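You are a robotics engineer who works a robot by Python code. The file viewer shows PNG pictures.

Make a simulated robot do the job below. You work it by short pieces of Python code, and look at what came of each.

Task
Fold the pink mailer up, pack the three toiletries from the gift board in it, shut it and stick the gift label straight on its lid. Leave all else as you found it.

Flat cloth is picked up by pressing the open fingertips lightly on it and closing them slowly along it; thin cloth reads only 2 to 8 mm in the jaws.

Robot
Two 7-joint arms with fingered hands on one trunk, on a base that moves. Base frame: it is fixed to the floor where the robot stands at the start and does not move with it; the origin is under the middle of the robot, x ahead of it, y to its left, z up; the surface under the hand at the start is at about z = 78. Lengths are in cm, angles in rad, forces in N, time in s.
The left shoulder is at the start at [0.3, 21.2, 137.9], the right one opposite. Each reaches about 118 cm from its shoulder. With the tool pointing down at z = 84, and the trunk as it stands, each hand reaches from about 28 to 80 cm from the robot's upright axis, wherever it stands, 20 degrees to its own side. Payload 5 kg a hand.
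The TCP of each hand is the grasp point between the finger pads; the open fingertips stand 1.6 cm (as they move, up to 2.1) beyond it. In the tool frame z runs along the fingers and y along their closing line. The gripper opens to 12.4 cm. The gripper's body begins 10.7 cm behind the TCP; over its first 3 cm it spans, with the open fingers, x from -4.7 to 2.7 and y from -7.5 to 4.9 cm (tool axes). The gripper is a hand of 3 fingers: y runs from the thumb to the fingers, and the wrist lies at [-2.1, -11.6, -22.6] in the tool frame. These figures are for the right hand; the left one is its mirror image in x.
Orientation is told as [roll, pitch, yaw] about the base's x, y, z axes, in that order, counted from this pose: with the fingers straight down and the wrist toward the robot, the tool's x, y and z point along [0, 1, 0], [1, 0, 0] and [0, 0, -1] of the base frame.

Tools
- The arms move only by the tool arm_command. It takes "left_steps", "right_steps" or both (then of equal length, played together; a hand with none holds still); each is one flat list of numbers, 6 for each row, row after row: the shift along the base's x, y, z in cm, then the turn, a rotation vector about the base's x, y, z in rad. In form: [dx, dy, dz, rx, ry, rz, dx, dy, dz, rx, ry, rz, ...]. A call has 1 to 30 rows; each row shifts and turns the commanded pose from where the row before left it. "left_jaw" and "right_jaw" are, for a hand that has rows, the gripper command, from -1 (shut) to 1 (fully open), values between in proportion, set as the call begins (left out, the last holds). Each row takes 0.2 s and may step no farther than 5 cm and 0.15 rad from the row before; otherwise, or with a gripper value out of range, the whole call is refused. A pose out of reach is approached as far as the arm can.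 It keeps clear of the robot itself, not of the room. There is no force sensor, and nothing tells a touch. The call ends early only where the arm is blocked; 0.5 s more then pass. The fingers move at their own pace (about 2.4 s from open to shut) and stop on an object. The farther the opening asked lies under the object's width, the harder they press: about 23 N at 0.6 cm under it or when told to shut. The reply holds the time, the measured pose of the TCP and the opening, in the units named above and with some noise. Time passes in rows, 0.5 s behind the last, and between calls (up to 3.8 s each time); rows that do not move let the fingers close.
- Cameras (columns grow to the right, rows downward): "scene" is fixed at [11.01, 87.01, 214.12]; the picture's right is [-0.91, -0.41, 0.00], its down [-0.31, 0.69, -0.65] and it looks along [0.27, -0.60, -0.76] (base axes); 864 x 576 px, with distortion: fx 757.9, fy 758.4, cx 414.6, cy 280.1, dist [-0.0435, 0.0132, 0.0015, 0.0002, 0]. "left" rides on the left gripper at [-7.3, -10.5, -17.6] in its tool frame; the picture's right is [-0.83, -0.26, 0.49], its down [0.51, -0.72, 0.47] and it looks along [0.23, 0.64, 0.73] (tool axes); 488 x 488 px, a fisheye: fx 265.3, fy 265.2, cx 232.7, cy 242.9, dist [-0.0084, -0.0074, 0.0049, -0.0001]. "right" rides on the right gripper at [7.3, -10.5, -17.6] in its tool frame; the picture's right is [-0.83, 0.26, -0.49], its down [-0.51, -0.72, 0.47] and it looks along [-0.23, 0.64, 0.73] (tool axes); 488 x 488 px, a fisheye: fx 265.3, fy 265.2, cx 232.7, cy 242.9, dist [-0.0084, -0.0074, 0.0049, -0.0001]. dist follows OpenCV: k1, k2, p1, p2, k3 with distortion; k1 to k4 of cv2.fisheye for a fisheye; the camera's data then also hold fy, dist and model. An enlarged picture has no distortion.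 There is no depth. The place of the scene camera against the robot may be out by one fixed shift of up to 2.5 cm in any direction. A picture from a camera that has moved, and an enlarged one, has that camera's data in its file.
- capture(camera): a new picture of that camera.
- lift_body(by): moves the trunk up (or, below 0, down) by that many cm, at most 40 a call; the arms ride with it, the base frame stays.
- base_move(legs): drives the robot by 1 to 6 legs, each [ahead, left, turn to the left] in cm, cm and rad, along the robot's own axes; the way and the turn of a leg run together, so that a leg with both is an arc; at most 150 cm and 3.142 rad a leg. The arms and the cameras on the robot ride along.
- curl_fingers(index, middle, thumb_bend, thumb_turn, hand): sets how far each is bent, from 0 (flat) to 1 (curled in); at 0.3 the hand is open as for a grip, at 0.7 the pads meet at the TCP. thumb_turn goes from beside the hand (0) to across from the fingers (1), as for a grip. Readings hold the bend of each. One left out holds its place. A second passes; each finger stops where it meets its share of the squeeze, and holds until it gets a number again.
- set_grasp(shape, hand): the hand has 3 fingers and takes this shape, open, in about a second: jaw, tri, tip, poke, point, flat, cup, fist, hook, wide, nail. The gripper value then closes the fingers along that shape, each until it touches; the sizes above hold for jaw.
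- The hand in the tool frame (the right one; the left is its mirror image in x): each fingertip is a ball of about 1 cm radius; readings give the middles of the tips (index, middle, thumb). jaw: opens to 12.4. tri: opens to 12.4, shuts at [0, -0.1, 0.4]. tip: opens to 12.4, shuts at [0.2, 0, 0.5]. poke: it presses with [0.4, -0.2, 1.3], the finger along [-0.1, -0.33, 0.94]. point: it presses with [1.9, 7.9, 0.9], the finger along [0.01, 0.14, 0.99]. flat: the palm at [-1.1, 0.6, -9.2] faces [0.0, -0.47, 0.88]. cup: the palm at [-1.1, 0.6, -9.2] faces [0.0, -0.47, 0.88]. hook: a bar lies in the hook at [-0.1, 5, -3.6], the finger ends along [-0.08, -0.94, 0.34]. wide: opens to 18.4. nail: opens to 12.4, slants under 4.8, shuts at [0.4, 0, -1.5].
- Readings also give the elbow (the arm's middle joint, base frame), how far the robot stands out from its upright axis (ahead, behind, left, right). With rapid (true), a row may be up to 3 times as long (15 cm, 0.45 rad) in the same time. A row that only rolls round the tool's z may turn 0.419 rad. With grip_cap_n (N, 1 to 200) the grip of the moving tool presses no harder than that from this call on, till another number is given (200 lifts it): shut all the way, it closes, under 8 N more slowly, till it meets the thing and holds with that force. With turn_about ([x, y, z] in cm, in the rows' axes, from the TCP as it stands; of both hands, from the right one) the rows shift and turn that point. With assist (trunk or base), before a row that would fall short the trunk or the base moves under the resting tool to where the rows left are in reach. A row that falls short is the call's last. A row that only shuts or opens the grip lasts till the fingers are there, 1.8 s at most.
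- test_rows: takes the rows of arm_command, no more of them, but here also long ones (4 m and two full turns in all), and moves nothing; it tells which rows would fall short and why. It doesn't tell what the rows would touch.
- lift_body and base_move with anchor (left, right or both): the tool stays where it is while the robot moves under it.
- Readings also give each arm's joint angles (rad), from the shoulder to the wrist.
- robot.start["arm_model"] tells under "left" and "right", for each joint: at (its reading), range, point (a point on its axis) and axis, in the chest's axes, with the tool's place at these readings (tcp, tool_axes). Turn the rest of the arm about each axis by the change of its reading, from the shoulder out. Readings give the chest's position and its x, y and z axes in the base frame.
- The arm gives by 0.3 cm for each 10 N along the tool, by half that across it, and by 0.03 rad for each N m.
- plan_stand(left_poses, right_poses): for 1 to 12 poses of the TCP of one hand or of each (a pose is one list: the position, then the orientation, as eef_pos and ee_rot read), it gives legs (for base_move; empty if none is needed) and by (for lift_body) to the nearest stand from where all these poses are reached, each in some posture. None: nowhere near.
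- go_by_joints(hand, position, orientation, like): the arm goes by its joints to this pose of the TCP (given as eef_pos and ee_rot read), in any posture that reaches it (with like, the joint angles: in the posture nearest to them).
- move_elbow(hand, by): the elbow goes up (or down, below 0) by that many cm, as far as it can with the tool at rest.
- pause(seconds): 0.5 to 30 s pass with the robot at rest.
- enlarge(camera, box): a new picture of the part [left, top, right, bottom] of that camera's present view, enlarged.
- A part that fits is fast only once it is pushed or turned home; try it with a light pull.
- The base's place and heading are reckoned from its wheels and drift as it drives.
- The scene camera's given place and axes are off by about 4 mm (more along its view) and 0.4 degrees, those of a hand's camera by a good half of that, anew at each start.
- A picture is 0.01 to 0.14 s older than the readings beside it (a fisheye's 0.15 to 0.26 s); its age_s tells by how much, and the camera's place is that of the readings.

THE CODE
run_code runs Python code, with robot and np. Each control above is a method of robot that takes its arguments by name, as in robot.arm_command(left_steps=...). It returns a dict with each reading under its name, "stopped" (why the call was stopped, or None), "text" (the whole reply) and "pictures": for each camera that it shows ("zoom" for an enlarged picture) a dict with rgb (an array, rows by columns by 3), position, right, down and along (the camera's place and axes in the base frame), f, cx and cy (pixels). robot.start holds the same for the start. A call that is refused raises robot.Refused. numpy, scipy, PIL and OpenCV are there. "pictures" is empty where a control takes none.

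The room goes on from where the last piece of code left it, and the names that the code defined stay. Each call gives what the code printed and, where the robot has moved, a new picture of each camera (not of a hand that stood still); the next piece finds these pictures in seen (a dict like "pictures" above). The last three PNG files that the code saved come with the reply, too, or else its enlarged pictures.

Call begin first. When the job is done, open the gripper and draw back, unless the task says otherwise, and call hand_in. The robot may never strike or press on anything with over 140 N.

Request:
begin()

```text
The code runs in /workdir/runs/start0.
t: 0.0
left_eef_pos: [69.2, 5.42, 105.77]
left_ee_rot: [0.001, 0.001, -0.001]
left_gripper_width: 12.39
left_shape: jaw
left_bend: [0.3, 0.3, 0.3, 0.97]
left_fingertips: [[-0.9, 7.12, 0.39], [1.65, 7.11, 0.53], [0.03, -7.22, 0.21]]
left_joint angles: [1.129, 0.581, -1.073, 1.89, 0.593, -1.55, 1.056]
left_elbow: [36.6, 44.68, 117.2]
right_eef_pos: [59.15, -39.48, 98.55]
right_ee_rot: [0.0, 0.001, -0.001]
right_gripper_width: 12.34
right_shape: jaw
right_bend: [0.3, 0.3, 0.3, 0.97]
right_fingertips: [[0.93, 7.12, 0.36], [-1.63, 7.23, 0.52], [0.07, -7.19, 0.18]]
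right_joint angles: [0.272, 0.513, 0.136, 2.047, 0.515, -1.56, 0.12]
right_elbow: [10.01, -45.3, 97.54]
trunk travel left (down, up): [-56.3, 0.0]
robot x, y, heading: [-0.2, 0.23, -0.002]
stands out: [78.8, 26.0, 53.7, 53.2]
chest position: [-1.7, 0.02, 138.13]
chest axes: [[0.9931, 0.0, -0.1172], [0.0, 1.0, 0.0], [0.1172, 0.0, 0.9931]]
at 0 s; pictures: scene, right, left
```

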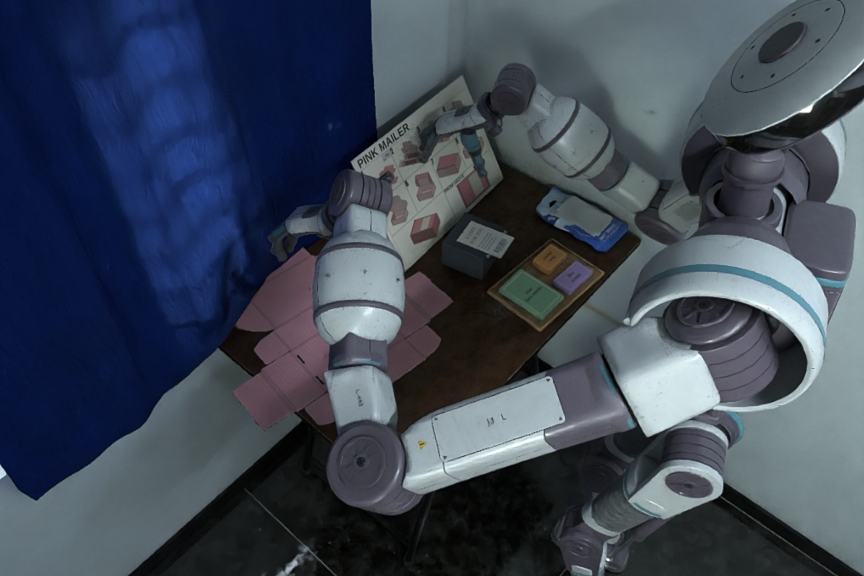

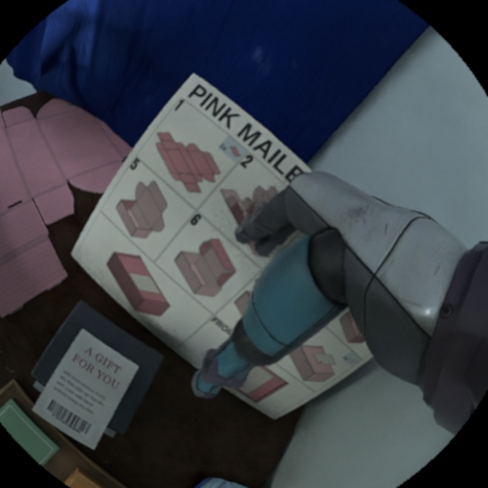

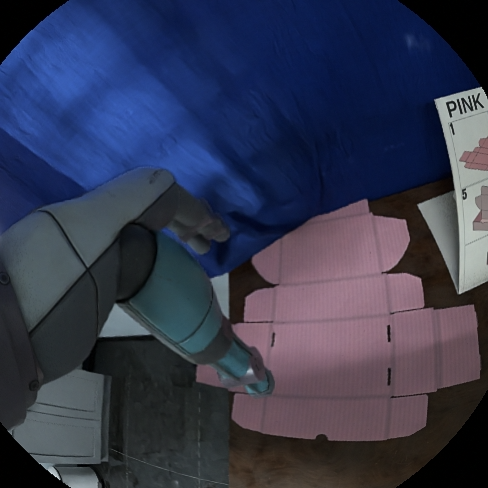

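```python
print(robot.start.keys())
print(robot.start['arm_model'])
for k,v in robot.start['pictures'].items():
    print(k, {a:b for a,b in v.items() if a!='rgb'})
r=robot.enlarge(camera='scene', box=[330,60,530,280])
r=robot.enlarge(camera='scene', box=[420,170,660,350])
r=robot.enlarge(camera='right', box=[60,60,400,420])
```

```text
dict_keys(['stopped', 'text', 't', 'left_eef_pos', 'left_ee_rot', 'left_gripper_width', 'left_shape', 'left_bend', 'left_fingertips', 'left_joint angles', 'left_elbow', 'right_eef_pos', 'right_ee_rot', 'right_gripper_width', 'right_shape', 'right_bend', 'right_fingertips', 'right_joint angles', 'right_elbow', 'trunk travel left (down, up)', 'robot x, y, heading', 'stands out', 'chest position', 'chest axes', 'pictures', 'arm_model'])
{'left': {'at': [1.1294, 0.58119, -1.07338, 1.89054, 0.59359, -1.55055, 1.0554], 'range': [[-1.15192, 2.96706], [-0.40143, 2.56563], [-2.56563, 2.56563], [0.03491, 2.51327], [-2.86234, 2.86234], [-2.00713, 2.00713], [-3.00197, 3.00197]], 'point': [[2.0, 12.79, 0.0], [2.0, 21.17, 0.0], [12.84, 29.05, -5.12], [40.45, 44.8, -16.27], [48.98, 33.55, -12.63], [60.09, 7.43, -2.84], [63.89, 7.43, -6.81]], 'axis': [[0.0, -1.0, 0.0], [0.4272, 0.0, 0.9041], [-0.7557, -0.549, 0.3571], [-0.1386, -0.3988, -0.9065], [-0.37, 0.8699, -0.3261], [-0.6287, -0.4929, -0.6015], [-0.6913, 0.0, 0.7226]], 'slides': [False, False, False, False, False, False, False], 'tcp': [74.23, 5.29, -23.87], 'tool_axes': [[0.0, 1.0, 0.0], [0.9931, 0.0, 0.1172], [0.1172, 0.0, -0.9931]]}, 'right': {'at': [0.27227, 0.5126, 0.13648, 2.04745, 0.51522, -1.56085, 0.12008], 'range': [[-1.15192, 2.96706], [-0.40143, 2.56563], [-2.56563, 2.56563], [0.03491, 2.51327], [-2.86234, 2.86234], [-2.00713, 2.00713], [-3.00197, 3.00197]], 'point': [[2.0, -12.8, 0.0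], [2.0, -21.17, 0.0], [5.36, -28.21, -12.05], [16.57, -45.06, -38.97], [29.1, -45.13, -31.51], [50.85, -41.54, -11.12], [54.65, -41.54, -15.1]], 'axis': [[0.0, -1.0, 0.0], [-0.9632, 0.0, -0.2689], [0.2343, -0.4904, -0.8394], [-0.2617, -0.8634, 0.4314], [0.7244, 0.1197, 0.6789], [0.0866, -0.9928, 0.0826], [0.6912, 0.0002, -0.7227]], 'slides': [False, False, False, False, False, False, False], 'tcp': [64.99, -39.4, -32.16], 'tool_axes': [[-0.0001, 1.0, 0.0001], [0.9931, 0.0001, 0.1171], [0.1171, 0.0001, -0.9931]]}}
scene {'position': array([ 11.01,  87.01, 214.12]), 'right': array([-0.9121, -0.4099,  0.    ]), 'down': array([-0.3102,  0.6902, -0.6538]), 'along': array([ 0.268 , -0.5963, -0.7567]), 'f': 757.9, 'cx': 414.6, 'cy': 280.1, 'fy': 758.4, 'dist': array([-0.0435,  0.0132,  0.0015,  0.0002,  0.    ]), 'model': 'radial', 'age_s': 0.04}
right {'position': array([ 48.55, -32.14, 116.  ]), 'right': array([ 0.2616, -0.831 ,  0.4911]), 'down': array([-0.7219, -0.5061, -0.4719]), 'along': array([ 0.6407, -0.2311, -0.7322]), 'f': 265.3, 'cx': 232.7, 'cy': 242.9, 'fy': 265.2, 'dist': array([-0.0084, -0.0074,  0.0049, -0.0001]), 'model': 'fisheye', 'age_s': 0.235}
left {'position': array([ 58.79,  -2.08, 123.41]), 'right': array([-0.2622, -0.83  , -0.4922]), 'down': array([-0.7216,  0.5073, -0.4712]), 'along': array([ 0.6409,  0.2315, -0.7319]), 'f': 265.3, 'cx': 232.7, 'cy': 242.9, 'fy': 265.2, 'dist': array([-0.0084, -0.0074,  0.0049, -0.0001]), 'model': 'fisheye', 'age_s': 0.227}
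at 0 s; pictures: 002_zoom.png, 003_zoom.png, 004_zoom.png
```

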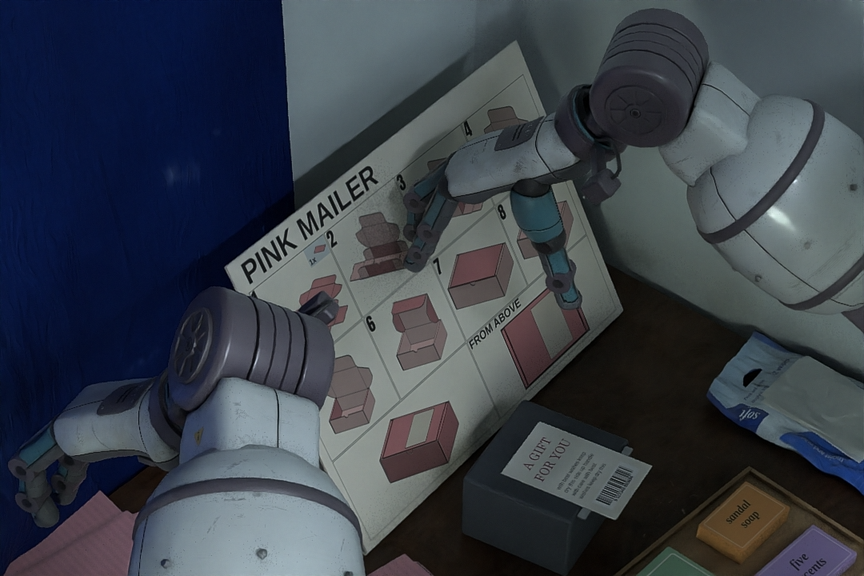

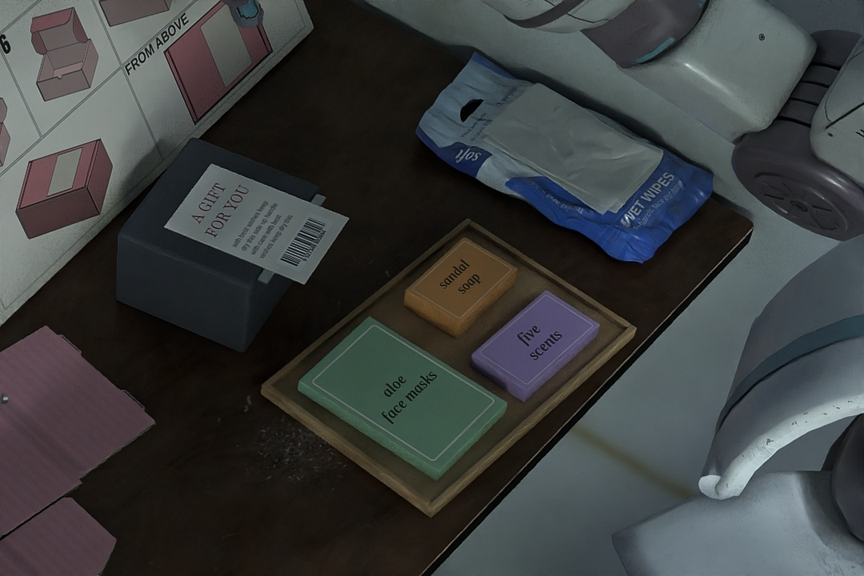

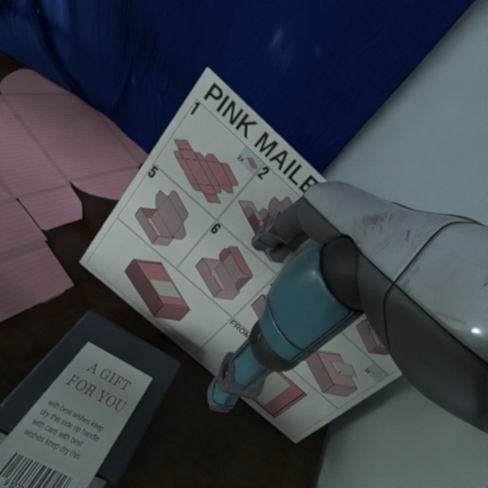

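```python
import cv2, json
from scipy.spatial.transform import Rotation as Rot
from PIL import Image, ImageDraw
np.set_printoptions(precision=2, suppress=True, linewidth=160)
R0=np.array([[0,1,0],[1,0,0],[0,0,-1.]]).T
def rpy2R(r): return Rot.from_euler('xyz',r).as_matrix()@R0
def R2rpy(R): return Rot.from_matrix(R@R0.T).as_euler('xyz')
def ray(p,uv):
    u,v=uv
    fx=p['f'];fy=p.get('fy',fx)
    K=np.array([[fx,0,p['cx']],[0,fy,p['cy']],[0,0,1.]])
    pt=np.array([[[u,v]]],float)
    m=p.get('model')
    if m=='fisheye':
        x,y=cv2.fisheye.undistortPoints(pt,K,np.array(p['dist'],float))[0,0]
    elif m=='radial' and p.get('dist') is not None:
        x,y=cv2.undistortPoints(pt,K,np.array(p['dist'],float))[0,0]
    else:
        x,y=(u-p['cx'])/fx,(v-p['cy'])/fy
    d=x*np.array(p['right'])+y*np.array(p['down'])+np.array(p['along'])
    return np.array(p['position'],float),d/np.linalg.norm(d)
def onz(p,uv,z=78):
    o,d=ray(p,uv); return o+d*(z-o[2])/d[2]
def proj(p,X):
    X=np.atleast_2d(np.array(X,float))-np.array(p['position'])
    c=np.stack([X@np.array(p['right']),X@np.array(p['down']),X@np.array(p['along'])],1)
    fx=p['f'];fy=p.get('fy',fx)
    m=p.get('model')
    if m=='fisheye':
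        r=np.hypot(c[:,0],c[:,1]); th=np.arctan2(r,c[:,2]); k=p['dist']
        td=th*(1+k[0]*th**2+k[1]*th**4+k[2]*th**6+k[3]*th**8)
        x=c[:,0]/np.maximum(r,1e-9)*td; y=c[:,1]/np.maximum(r,1e-9)*td
    else:
        x=c[:,0]/c[:,2];y=c[:,1]/c[:,2]
        if m=='radial' and p.get('dist') is not None:
            k1,k2,p1,p2,k3=p['dist']; r2=x*x+y*y; s=1+k1*r2+k2*r2**2+k3*r2**3
            x,y=x*s+2*p1*x*y+p2*(r2+2*x*x), y*s+p1*(r2+2*y*y)+2*p2*x*y
    return np.stack([fx*x+p['cx'],fy*y+p['cy']],1)
def tri(*obs):
    A=np.zeros((3,3));b=np.zeros(3);rs=[]
    for p,uv in obs:
        o,d=ray(p,uv);M=np.eye(3)-np.outer(d,d);A+=M;b+=M@o;rs.append((o,M))
    X=np.linalg.solve(A,b)
    return X,[round(float(np.linalg.norm(M@(X-o))),2) for o,M in rs]
P0=robot.start['pictures']
s=P0['scene']
for n,uv in dict(tabL=(220,346),tabNR=(640,238),tabN=(540,345),boardA=(488,292),boardB=(541,332),boardC=(605,274),boardD=(552,239),sheetBR=(503,180),sheetBL=(403,272),flapR1=(418,272),flapR2=(453,300),flapL1=(234,392),flapL2=(265,431),lid=(303,249)).items():
    print(n,onz(s,uv))
l=P0['left']
for n,uv in dict(a=(367,200),b=(473,305),c=(481,378),d=(322,437),e=(197,365),f=(272,321),g=(389,312),h=(391,396),i=(267,397)).items():
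    print(n,onz(l,uv))
print(tri((s,(463,74)),(P0['right'],(192,73))), tri((s,(351,162)),(P0['right'],(192,73))))
```

```text
tabL [90.63 14.96 78.  ]
tabNR [ 13.47 -56.12  78.  ]
tabN [ 26.14 -14.34  78.  ]
boardA [ 42.03 -23.95  78.  ]
boardB [ 27.06 -17.86  78.  ]
boardC [ 18.4  -40.74  78.  ]
boardD [ 33.52 -46.67  78.  ]
sheetBR [ 52.13 -62.36  78.  ]
sheetBL [ 62.8  -21.45  78.  ]
flapR1 [ 59.53 -22.93  78.  ]
flapR2 [ 48.59 -18.35  78.  ]
flapL1 [81.22 23.8  78.  ]
flapL2 [70.35 29.08 78.  ]
lid [ 88.45 -18.22  78.  ]
a [ 89.42 -18.1   78.  ]
b [ 59.95 -22.67  78.  ]
c [ 48.76 -17.76  78.  ]
d [53.42  9.33 78.  ]
e [74.91 28.69 78.  ]
f [76.91 10.28 78.  ]
g [67.72 -9.06 78.  ]
h [55.   -3.26 78.  ]
i [63.78 16.03 78.  ]
(array([ 53.18, -34.35, 120.48]), [6.51, 6.51]) (array([ 76.61, -24.75, 104.7 ]), [0.12, 0.12])
at 0 s; pictures: none, as the robot has not moved
```

```python
S={'last':robot.start}
def upd(r):
    S['last']=r
    return r
def pose(h):
    r=S['last']; return np.array(r[h+'_eef_pos'],float), rpy2R(r[h+'_ee_rot'])
CMD={h:pose(h) for h in('left','right')}
def sync(h=None):
    for k in ([h] if h else ['left','right']): CMD[k]=pose(k)
def mkrows(p0,Ra,p1,Rb,n):
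    dp=(np.array(p1,float)-p0)/n; rv=Rot.from_matrix(Rb@Ra.T).as_rotvec()/n
    return [list(dp)+list(rv)]*n
def nrows(p0,Ra,p1,Rb,step,rstep):
    return max(1,int(np.ceil(max(np.linalg.norm(np.array(p1)-p0)/step,np.linalg.norm(Rot.from_matrix(Rb@Ra.T).as_rotvec())/rstep)-1e-6)))
def asR(o,cur):
    if o is None: return cur
    o=np.array(o,float)
    return o if o.shape==(3,3) else rpy2R(o)
def show(r,hs=('left','right')):
    for h in hs:
        print(' ',h,np.array(r[h+'_eef_pos']),np.round(r[h+'_ee_rot'],3).tolist(),'w',r[h+'_gripper_width'],'err',np.array(r[h+'_eef_pos'])-CMD[h][0],'q',np.round(r[h+'_joint angles'],2))
    if r['stopped']: print('  STOPPED',r['stopped'])
def mv(left=None,right=None,step=4,rstep=0.13,lj=None,rj=None,hold=0,quiet=False,**kw):
    # left/right: list of waypoints (pos,ori) or one
    W={}
    for h,w in(('left',left),('right',right)):
        if w is None: continue
        if isinstance(w,tuple): w=[w]
        W[h]=w
    nW=max(len(w) for w in W.values())
    cur={h:CMD[h] for h in W}; rows={h:[] for h in W}
    for i in range(nW):
        tg={}
        for h in W:
            w=W[h][min(i,len(W[h])-1)]
            tg[h]=(cur[h][0] if w[0] is None else np.array(w[0],float),asR(w[1],cur[h][1]))
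        n=max(nrows(*cur[h],*tg[h],step,rstep) for h in W)
        for h in W:
            rows[h]+=mkrows(*cur[h],*tg[h],n); cur[h]=tg[h]
    for h in W: rows[h]+=[[0]*6]*hold
    N=len(next(iter(rows.values())))
    for a in range(0,N,30):
        args=dict(kw)
        for h in W:
            args[h+'_steps']=[float(x) for row in rows[h][a:a+30] for x in row]
        if lj is not None: args['left_jaw']=lj
        if rj is not None: args['right_jaw']=rj
        r=upd(robot.arm_command(**args))
        if r['stopped']:
            for h in W: sync(h)
            break
    else:
        for h in W: CMD[h]=cur[h]
    if not quiet or r['stopped']: show(r,tuple(W))
    return r
r=mv(left=([50,35,118],[0,0,0]),right=([42,-35,115],[0,-0.35,-0.1]))
print(r['text'])
```

```text
left [ 55.86  26.09 114.29] [-0.001, 0.001, -0.001] w 12.38 err [ 5.86 -8.91 -3.71] q [ 1.04  1.14 -0.85  2.3   0.9  -1.48  1.  ]
  right [ 47.31 -36.23 109.84] [-0.004, -0.237, -0.064] w 12.38 err [ 5.31 -1.23 -5.16] q [ 0.08  0.49  0.34  2.51  0.51 -1.62  0.24]
t: 2.6
left_eef_pos: [55.86, 26.09, 114.29]
left_ee_rot: [-0.001, 0.001, -0.001]
left_gripper_width: 12.38
left_shape: jaw
left_bend: [0.3, 0.3, 0.3, 0.97]
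left_fingertips: [[-0.9, 7.12, 0.39], [1.65, 7.11, 0.53], [0.03, -7.22, 0.21]]
left_joint angles: [1.037, 1.136, -0.85, 2.295, 0.899, -1.482, 1.0]
left_elbow: [19.55, 63.61, 126.02]
right_eef_pos: [47.31, -36.23, 109.84]
right_ee_rot: [-0.004, -0.237, -0.064]
right_gripper_width: 12.38
right_shape: jaw
right_bend: [0.3, 0.3, 0.3, 0.97]
right_fingertips: [[0.93, 7.12, 0.36], [-1.63, 7.23, 0.52], [0.07, -7.19, 0.18]]
right_joint angles: [0.08, 0.489, 0.335, 2.51, 0.506, -1.625, 0.244]
right_elbow: [2.2, -44.55, 96.05]
right hand out of reach, approached as far as the arm can: row 7 (row 7: joint 4 at its end (1 is at the shoulder); short by 0.4 cm and 0.0 rad)
left joints allow a turn about the tool's z of: [4.014, -1.745]
right joints allow a turn about the tool's z of: [0.0, -4.189]
trunk travel left (down, up): [-56.3, 0.0]
robot x, y, heading: [-0.2, 0.24, -0.002]
stands out: [65.4, 26.0, 72.6, 53.2]
chest position: [-1.6, 0.14, 138.11]
chest axes: [[0.993, 0.0, -0.1182], [-0.0001, 1.0, -0.0011], [0.1182, 0.0011, 0.993]]
at 3 s; pictures: scene, right, left
```

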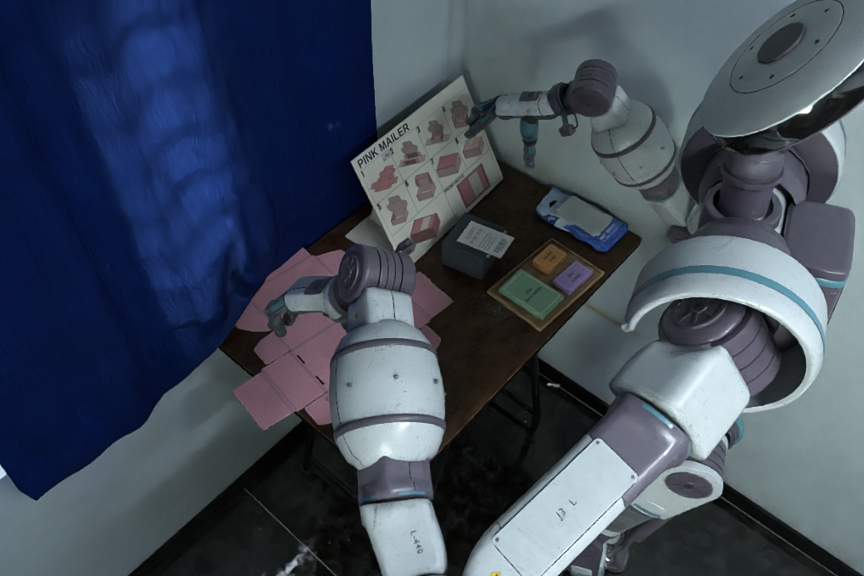

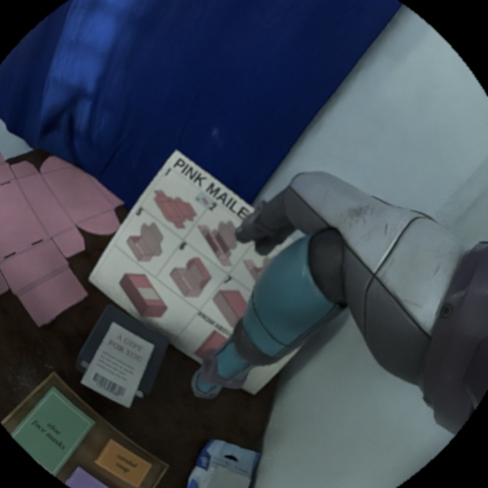

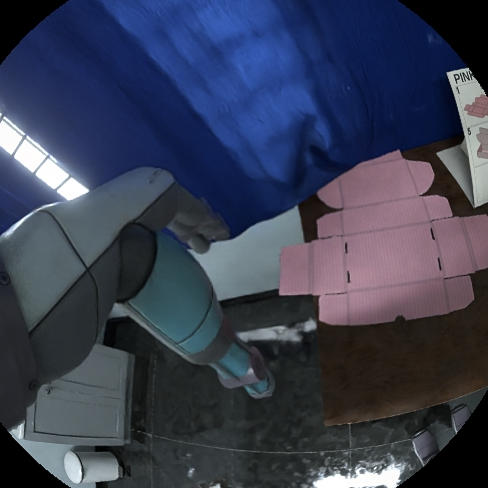

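```python
sync()
def zoom(cam,box,name=None,gain=1.0):
    r=robot.enlarge(camera=cam,box=box); p=r['pictures']['zoom']
    return p
z1=zoom('scene',[350,110,450,210])
z2=zoom('scene',[410,80,510,180])
z3=zoom('scene',[370,160,500,260])
```

```text
at 3 s; pictures: 007_zoom.png, 008_zoom.png, 009_zoom.png
```

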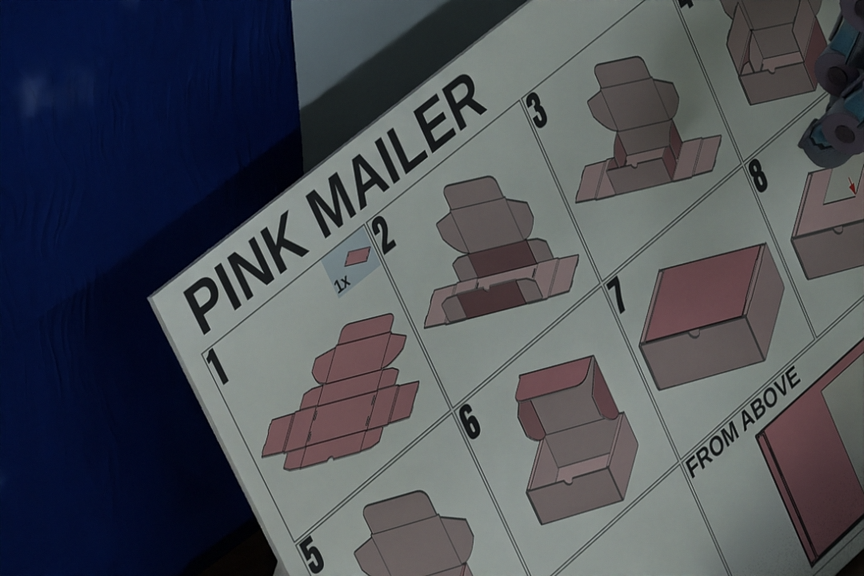

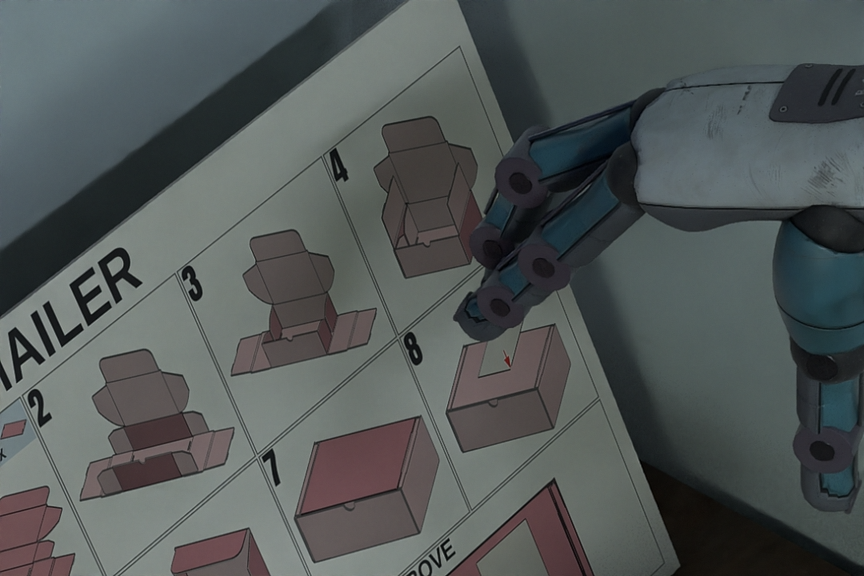

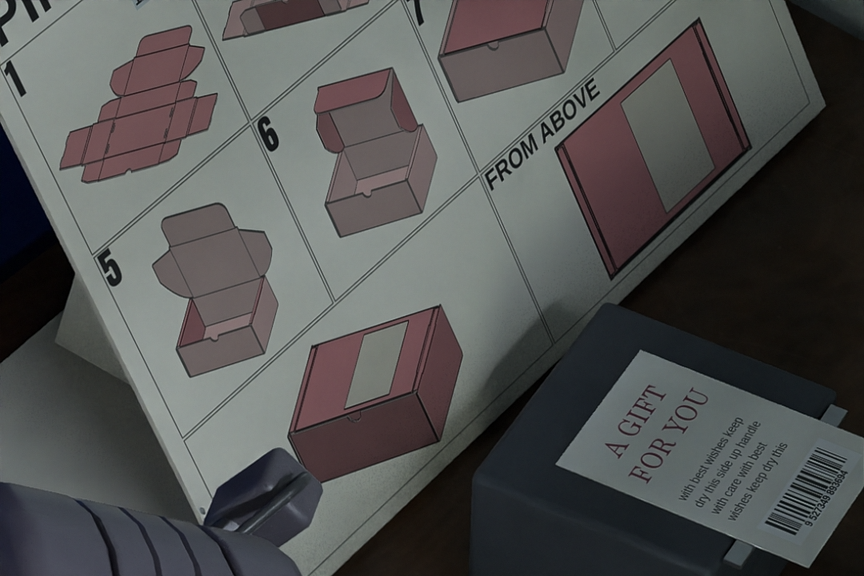

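```python
import re
def mv(left=None,right=None,step=4,rstep=0.13,lj=None,rj=None,hold=0,quiet=False,**kw):
    W={}
    for h,w in(('left',left),('right',right)):
        if w is None: continue
        if isinstance(w,tuple): w=[w]
        W[h]=w
    nW=max(len(w) for w in W.values())
    cur={h:CMD[h] for h in W}; rows={h:[] for h in W}
    for i in range(nW):
        tg={}
        for h in W:
            w=W[h][min(i,len(W[h])-1)]
            tg[h]=(cur[h][0] if w[0] is None else np.array(w[0],float),asR(w[1],cur[h][1]))
        n=max(nrows(*cur[h],*tg[h],step,rstep) for h in W)
        for h in W:
            rows[h]+=mkrows(*cur[h],*tg[h],n); cur[h]=tg[h]
    for h in W: rows[h]+=[[0]*6]*hold
    N=len(next(iter(rows.values())))
    bad=False
    for a in range(0,N,30):
        args=dict(kw)
        for h in W:
            args[h+'_steps']=[float(x) for row in rows[h][a:a+30] for x in row]
        if lj is not None: args['left_jaw']=lj
        if rj is not None: args['right_jaw']=rj
        r=upd(robot.arm_command(**args))
        ex=[l for l in r['text'].split('\n') if re.search('reach|short|block|stop|touch|ended',l)]
        if ex: print('  NOTE',ex)
        if r['stopped'] or any('out of reach' in l for l in ex):
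            for h in W: sync(h)
            bad=True
            break
    else:
        for h in W: CMD[h]=cur[h]
    if not quiet or bad: show(r,tuple(W))
    r['bad']=bad
    return r
def test(left=None,right=None):
    args={}
    for h,w in(('left',left),('right',right)):
        if w is None: continue
        if isinstance(w,tuple): w=[w]
        cur=CMD[h]; rows=[]
        for x in w:
            tg=(cur[0] if x[0] is None else np.array(x[0],float),asR(x[1],cur[1]))
            rows+=mkrows(*cur,*tg,1); cur=tg
        args[h+'_steps']=[float(x) for row in rows for x in row]
    r=robot.test_rows(**args); print(r['text']); return r
test(left=([55,55,112],[0,0,0.5]))
def topview(p,xr=(10,100),yr=(-65,40),z=78,ppc=10,gain=1.6,grid=10):
    xs=np.arange(xr[1],xr[0],-1/ppc); ys=np.arange(yr[1],yr[0],-1/ppc)
    Y,X=np.meshgrid(ys,xs); Pts=np.stack([X.ravel(),Y.ravel(),np.full(X.size,z)],1)
    uv=proj(p,Pts).astype(np.float32)
    im=cv2.remap(np.ascontiguousarray(p['rgb']),uv[:,0].reshape(X.shape),uv[:,1].reshape(X.shape),cv2.INTER_CUBIC)
    im=np.clip(im.astype(float)*gain,0,255).astype(np.uint8)
    if grid:
        for x in range(int(np.ceil(xr[0]/grid))*grid,int(xr[1])+1,grid):
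            v=int((xr[1]-x)*ppc); cv2.line(im,(0,v),(12,v),(255,255,0),1); cv2.putText(im,str(x),(14,v+4),0,0.4,(255,255,0),1)
            for y in range(int(np.ceil(yr[0]/grid))*grid,int(yr[1])+1,grid):
                cv2.drawMarker(im,(int((yr[1]-y)*ppc),v),(0,255,255),cv2.MARKER_CROSS,6,1)
        for y in range(int(np.ceil(yr[0]/grid))*grid,int(yr[1])+1,grid):
            u=int((yr[1]-y)*ppc); cv2.putText(im,str(y),(u-8,12),0,0.4,(255,255,0),1)
    return im
def save(im,name): Image.fromarray(im).save(name)
```

```text
every row is in reach
left fingertips at the last pose, as now bent (base frame): [[61.6, 57.6, 111.6], [60.4, 59.7, 111.5], [48.6, 51.5, 111.8]]
at 3 s; pictures: scene
```

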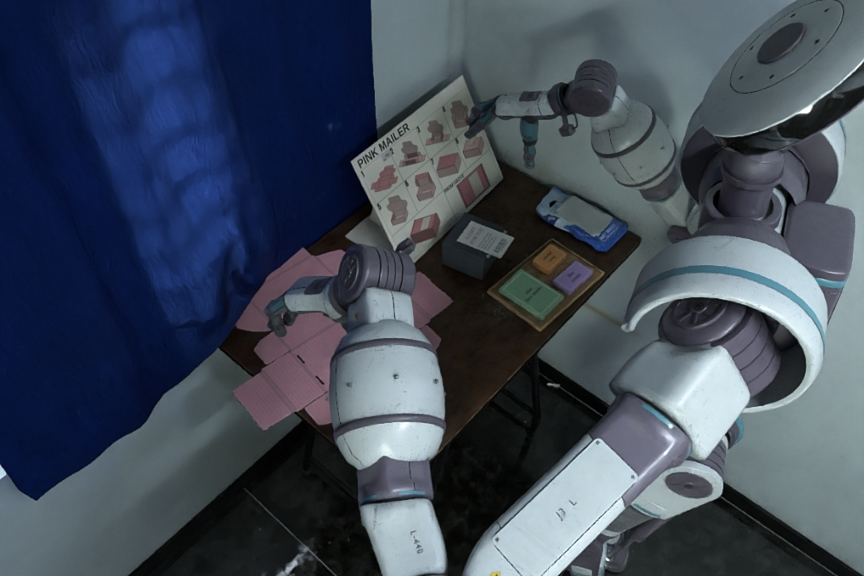

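```python
L1=seen.get('left')
r=mv(left=([52,58,108],[0,0,0.5]))
s=robot.capture(camera='scene')['pictures']['scene']
save(topview(s,gain=2.0),'top.png')
```

```text
left [ 52.06  57.91 107.81] [0.001, -0.004, 0.498] w 12.38 err [ 0.06 -0.09 -0.19] q [ 0.74  1.69 -0.87  2.09  0.91 -1.    1.2 ]
at 6 s; pictures: scene, left, top.png
```

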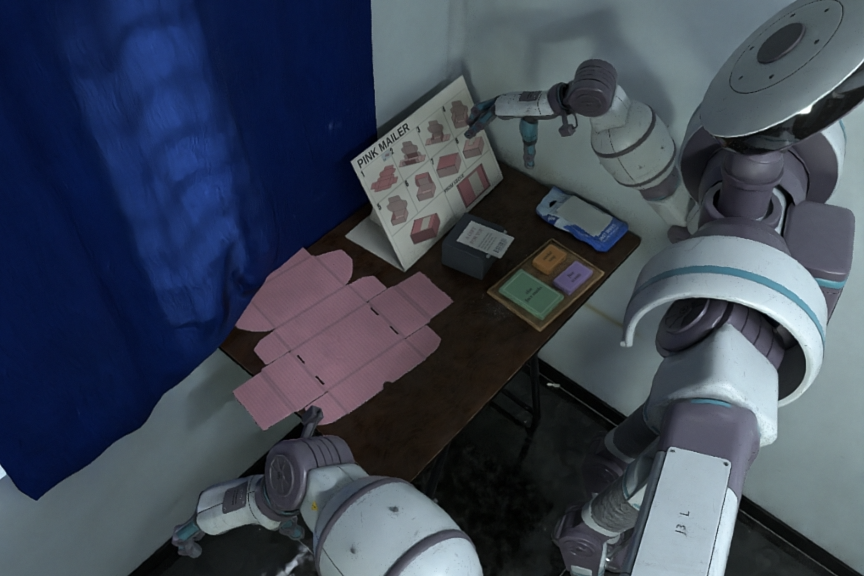

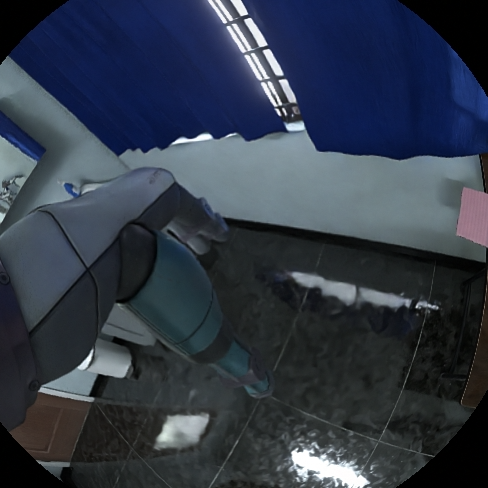

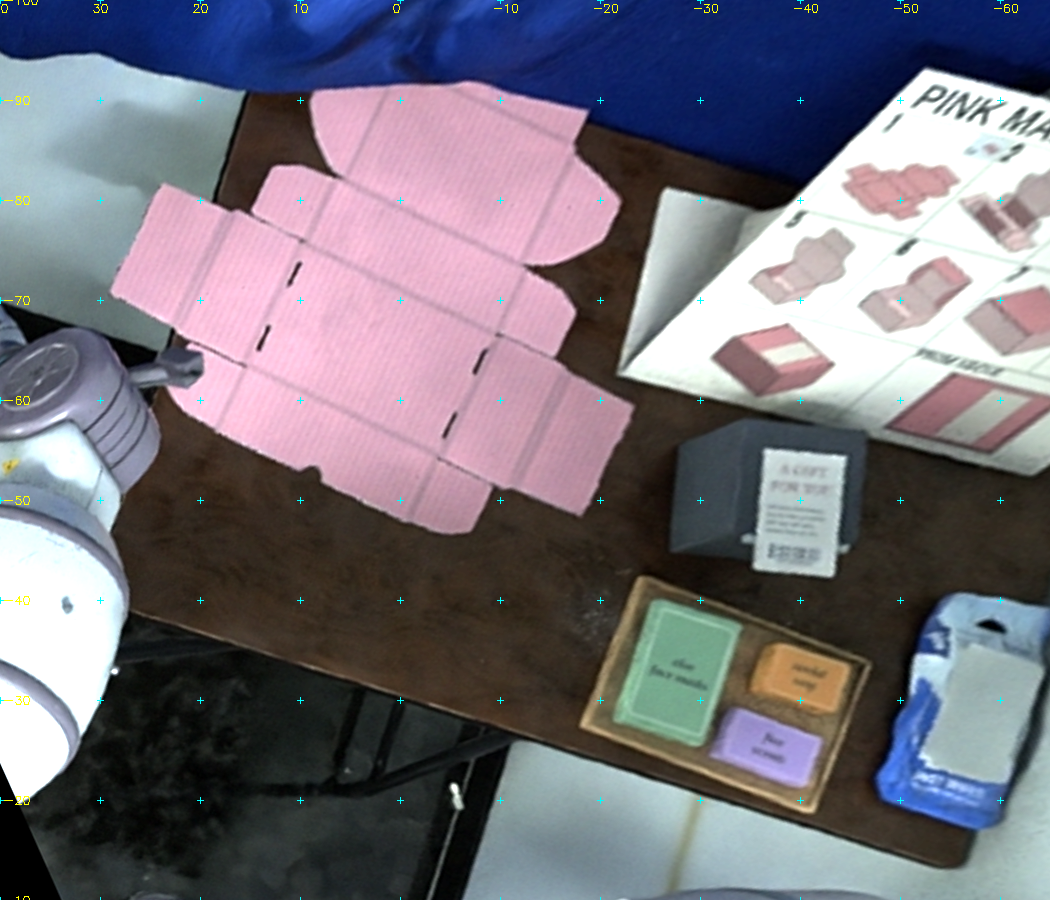

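```python
zA=zoom('scene',[225,240,465,440])
zB=zoom('scene',[228,330,348,435])
zC=zoom('scene',[345,262,465,362])
print({k:v for k,v in zA.items() if k!='rgb'})
```

```text
{'position': array([ 11.01,  87.01, 214.12]), 'right': array([-0.91, -0.41,  0.  ]), 'down': array([-0.31,  0.69, -0.65]), 'along': array([ 0.27, -0.6 , -0.76]), 'f': 2176.6, 'cx': 632.8, 'cy': 115.4, 'age_s': 0.045}
at 6 s; pictures: 015_zoom.png, 016_zoom.png, 017_zoom.png
```

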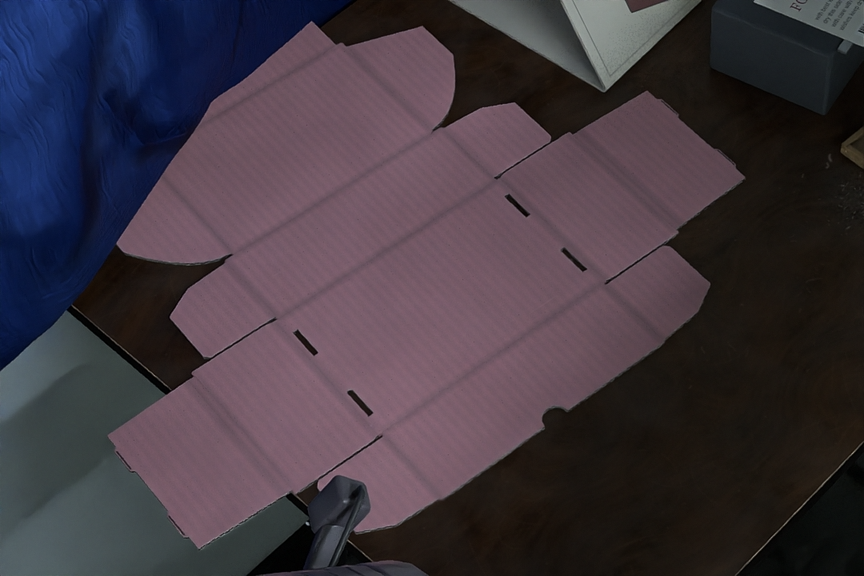

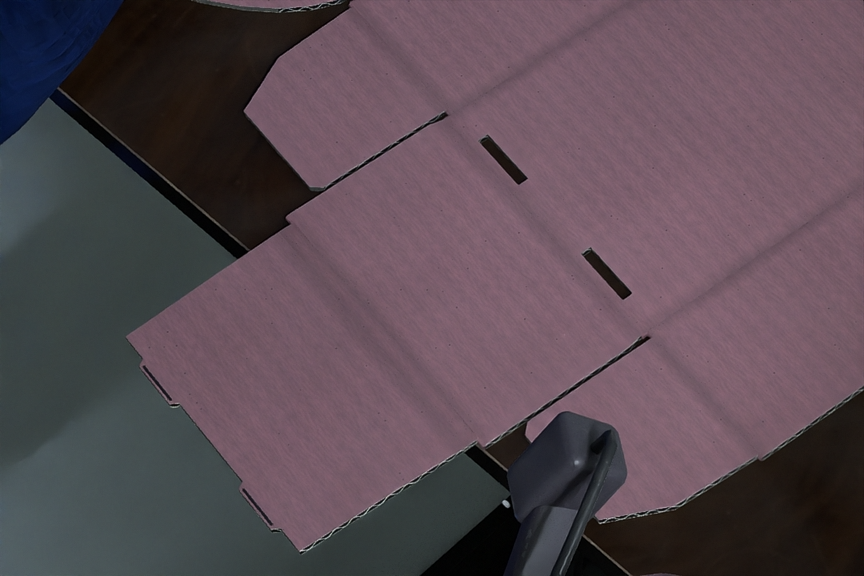

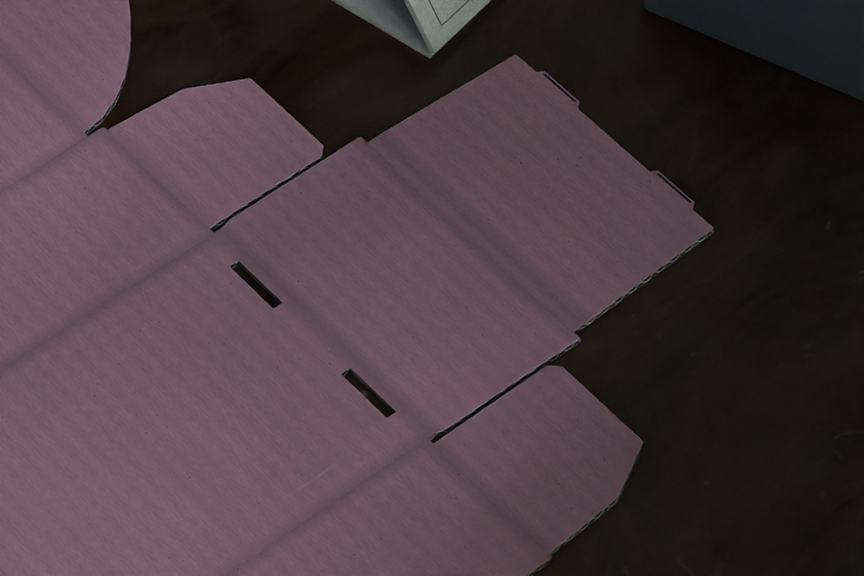

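```python
Z=78.2
c=dict(BL=(276,319),BR=(497,178),FR=(605,284),FL=(381,437))
C={k:onz(zA,v,Z) for k,v in c.items()}
for k in C: print(k,C[k])
O=np.mean(list(C.values()),0)
vl=(C['BL']+C['FL']-C['BR']-C['FR']);vl/=np.linalg.norm(vl)
uf=(C['BL']+C['BR']-C['FL']-C['FR']);uf/=np.linalg.norm(uf)
print(O,np.degrees(np.arctan2(uf[1],uf[0])),np.degrees(np.arctan2(-vl[0],vl[1])))
th=np.arctan2(-vl[0],vl[1])
def tobox(X,O,th):
    d=np.array(X)-O; return np.array([d[0]*np.cos(th)+d[1]*np.sin(th),-d[0]*np.sin(th)+d[1]*np.cos(th),d[2]])
pts=dict(c,lidBL=(231,255),lidBR=(433,131),lidTR=(341,45),tuckR=(311,21),dustR1=(421,26),dustR2=(455,65),dustL=(117,244),earBR1=(515,102),earBR2=(550,137),earBR0=(480,107),wR1=(570,133),wR2=(678,231),wR3=(647,91),wR4=(745,178),earFR1=(668,246),earFR2=(710,284),earFR3=(700,310),fR=(665,342),notch=(555,408),notch2=(567,411),notch3=(542,428),fL=(443,499),wL1=(192,375),wL2=(296,493),wL3=(108,436),wL4=(199,548),slot1=(507,195),slot2=(527,215),slot3=(564,249),slot4=(585,270),slot5=(296,331),slot6=(315,354),slot7=(350,391),slot8=(371,415))
for k,v in pts.items(): print(k,tobox(onz(zA,v,Z),O,th))
def boxview(p,O,th,ur=(-20,40),vr=(-32,32),z=78.2,ppc=16,gain=1.8,grid=5):
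    us=np.arange(ur[1],ur[0],-1/ppc); vs=np.arange(vr[1],vr[0],-1/ppc)
    V,U=np.meshgrid(vs,us)
    X=O[0]+U*np.cos(th)-V*np.sin(th);Y=O[1]+U*np.sin(th)+V*np.cos(th)
    Pts=np.stack([X.ravel(),Y.ravel(),np.full(X.size,z)],1)
    uv=proj(p,Pts).astype(np.float32)
    im=cv2.remap(np.ascontiguousarray(p['rgb']),uv[:,0].reshape(X.shape),uv[:,1].reshape(X.shape),cv2.INTER_CUBIC)
    im=np.clip(im.astype(float)*gain,0,255).astype(np.uint8)
    for x in range(int(np.ceil(ur[0]/grid))*grid,int(ur[1])+1,grid):
        v=int((ur[1]-x)*ppc); cv2.putText(im,str(x),(2,v+4),0,0.4,(255,255,0),1)
        for y in range(int(np.ceil(vr[0]/grid))*grid,int(vr[1])+1,grid):
            cv2.drawMarker(im,(int((vr[1]-y)*ppc),v),(0,255,255),cv2.MARKER_CROSS,6,1)
    for y in range(int(np.ceil(vr[0]/grid))*grid,int(vr[1])+1,grid):
        u=int((vr[1]-y)*ppc); cv2.putText(im,str(y),(u-8,12),0,0.4,(255,255,0),1)
    return im
save(boxview(zA,O,th),'b1.png')
save(boxview(P0['left'],O,th,gain=1.3),'b2.png')
zs=zoom('scene',[345,70,510,275])
```

```text
BL [75.58  9.81 78.2 ]
BR [66.39 -9.54 78.2 ]
FR [54.05 -3.5  78.2 ]
FL [63.21 15.82 78.2 ]
[64.8   3.15 78.2 ] -26.00942048665426 -25.378924520473717
BL [ 6.88 10.63  0.  ]
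BR [  6.87 -10.78   0.  ]
FR [ -6.87 -10.62   0.  ]
FL [-6.88 10.77  0.  ]
lidBL [14.24  9.84  0.  ]
lidBR [14.19 -9.86  0.  ]
lidTR [26.93 -9.69  0.  ]
tuckR [30.89 -9.36  0.  ]
dustR1 [ 24.3  -16.19   0.  ]
dustR2 [ 18.83 -15.67   0.  ]
dustL [20.95 16.05  0.  ]
earBR1 [ 12.31 -16.94   0.  ]
earBR2 [  7.47 -16.76   0.  ]
earBR0 [ 13.76 -14.39   0.  ]
wR1 [  6.74 -18.27   0.  ]
wR2 [ -6.64 -18.33   0.  ]
wR3 [  6.13 -26.07   0.  ]
wR4 [ -6.08 -25.99   0.  ]
earFR1 [ -7.25 -16.75   0.  ]
earFR2 [-12.14 -16.8    0.  ]
earFR3 [-13.48 -14.57   0.  ]
fR [-13.99 -10.58   0.  ]
notch [-13.18  -0.51   0.  ]
notch2 [-13.96  -1.02   0.  ]
notch3 [-13.91   1.31   0.  ]
fL [-13.97  10.46   0.  ]
wL1 [ 6.7  18.32  0.  ]
wL2 [-6.74 18.19  0.  ]
wL3 [ 6.15 25.93  0.  ]
wL4 [-5.99 25.94  0.  ]
slot1 [  4.97 -10.31   0.  ]
slot2 [  2.34 -10.26   0.  ]
slot3 [ -2.18 -10.35   0.  ]
slot4 [ -4.83 -10.3    0.  ]
slot5 [ 4.96 10.11  0.  ]
slot6 [ 2.29 10.22  0.  ]
slot7 [-2.13 10.15  0.  ]
slot8 [-4.86 10.21  0.  ]
at 6 s; pictures: b1.png, b2.png
```

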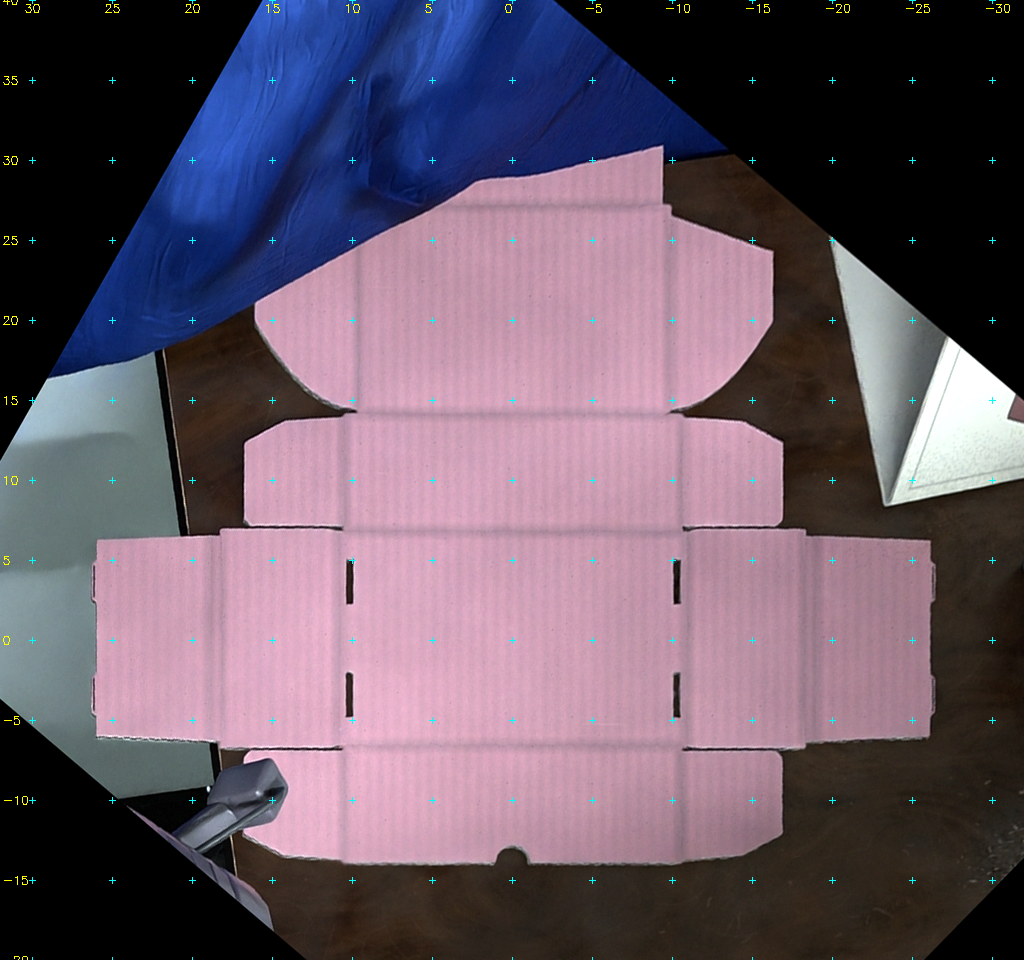

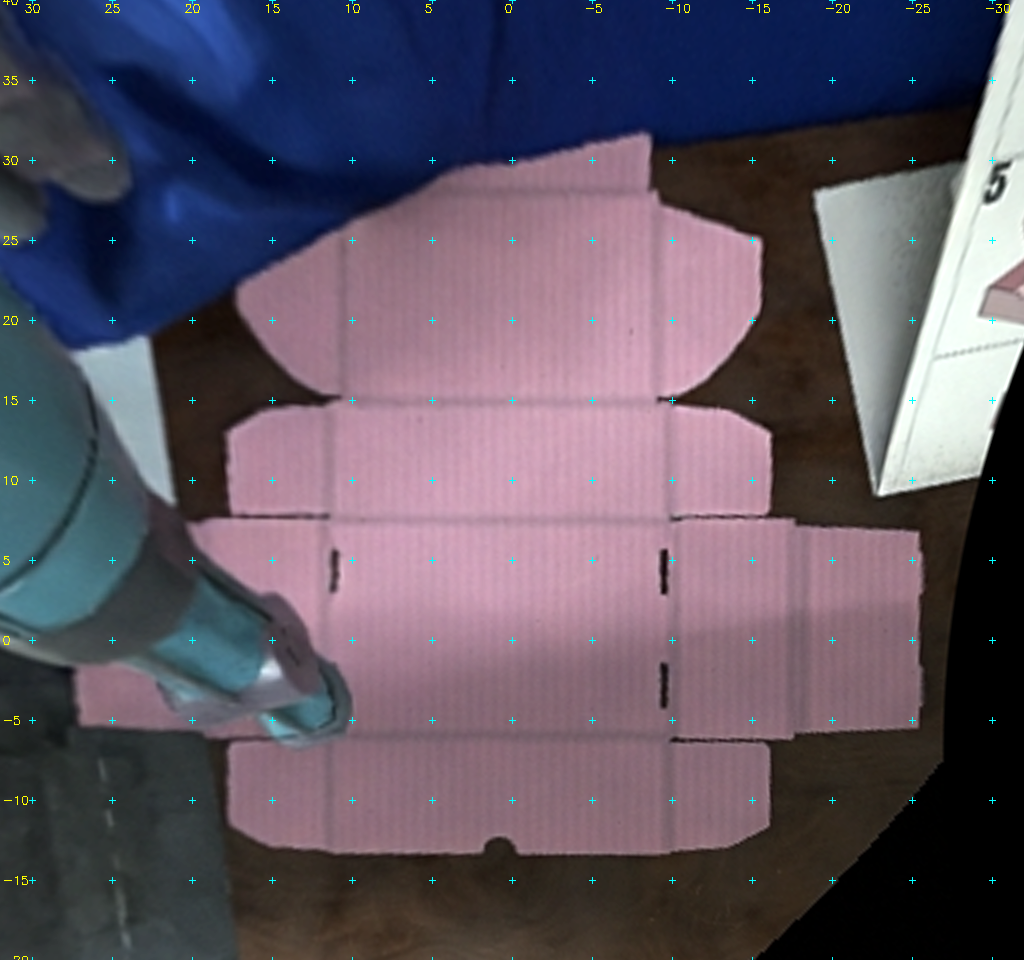

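```python
for uv in [(545,372),(600,412),(730,500),(850,575),(300,440),(150,570)]: print(uv,onz(s,uv,0))
r=mv(left=([52,48,112],[0,0,0.4]))
ims=[]
def handzoom(h,half=60):
    p=CMD[h][0]+CMD[h][1]@np.array([0,0,-7.])
    u,v=proj(s,p)[0]
    return zoom('scene',[int(u-half*1.5),int(min(v-half,575-2*half)),int(u+half*1.5),int(min(v+half,575))])
for sh in ['jaw','poke','point','nail','hook','flat']:
    r=upd(robot.set_grasp(shape=sh,hand='left'))
    print(sh,r['left_bend'],r['left_fingertips'],r['left_gripper_width'])
    z=handzoom('left'); ims.append(cv2.resize(np.clip(z['rgb']*1.6,0,255).astype(np.uint8),(576,384)))
save(np.vstack([np.hstack(ims[:2]),np.hstack(ims[2:4]),np.hstack(ims[4:])]),'hands.png')
```

```text
(545, 372) [ 29.76 -62.37   0.  ]
(600, 412) [  8.57 -54.78   0.  ]
(730, 500) [-35.49 -41.02  -0.  ]
(850, 575) [-70.73 -31.85   0.  ]
(300, 440) [92.54 -5.93  0.  ]
(150, 570) [110.77  47.62   0.  ]
  left [ 51.92  48.02 111.95] [0.001, 0.0, 0.399] w 12.38 err [-0.08  0.02 -0.05] q [ 0.79  1.6  -0.76  2.24  0.93 -1.2   1.19]
jaw [0.3, 0.3, 0.3, 0.97] [[-0.9, 7.12, 0.39], [1.65, 7.11, 0.53], [0.03, -7.22, 0.21]] 12.38
poke [0.7, 0.9, 1.0, 0.87] [[-0.4, 0.28, 0.49], [1.36, -0.4, -5.2], [-1.91, -0.23, -4.32]] 0.0
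point [0.28, 0.96, 0.98, 0.65] [[-1.94, 7.93, -0.14], [1.36, -1.03, -6.29], [-2.43, 4.01, -3.18]] 11.91
nail [0.31, 0.94, 0.33, 0.96] [[-0.06, 6.83, 0.37], [1.28, -0.45, -5.81], [-0.19, -6.73, 0.42]] 11.71
hook [0.58, 0.5, 0.76, 0.17] [[-1.26, 4.33, -1.89], [1.5, 4.74, -1.22], [-6.18, 6.0, -5.24]] 4.0
flat [0.01, 0.03, 0.33, 0.05] [[-1.56, 11.7, -2.88], [1.54, 12.47, -1.84], [-5.24, 6.86, -5.8]] 11.91
at 14 s; pictures: scene, left, hands.png
```

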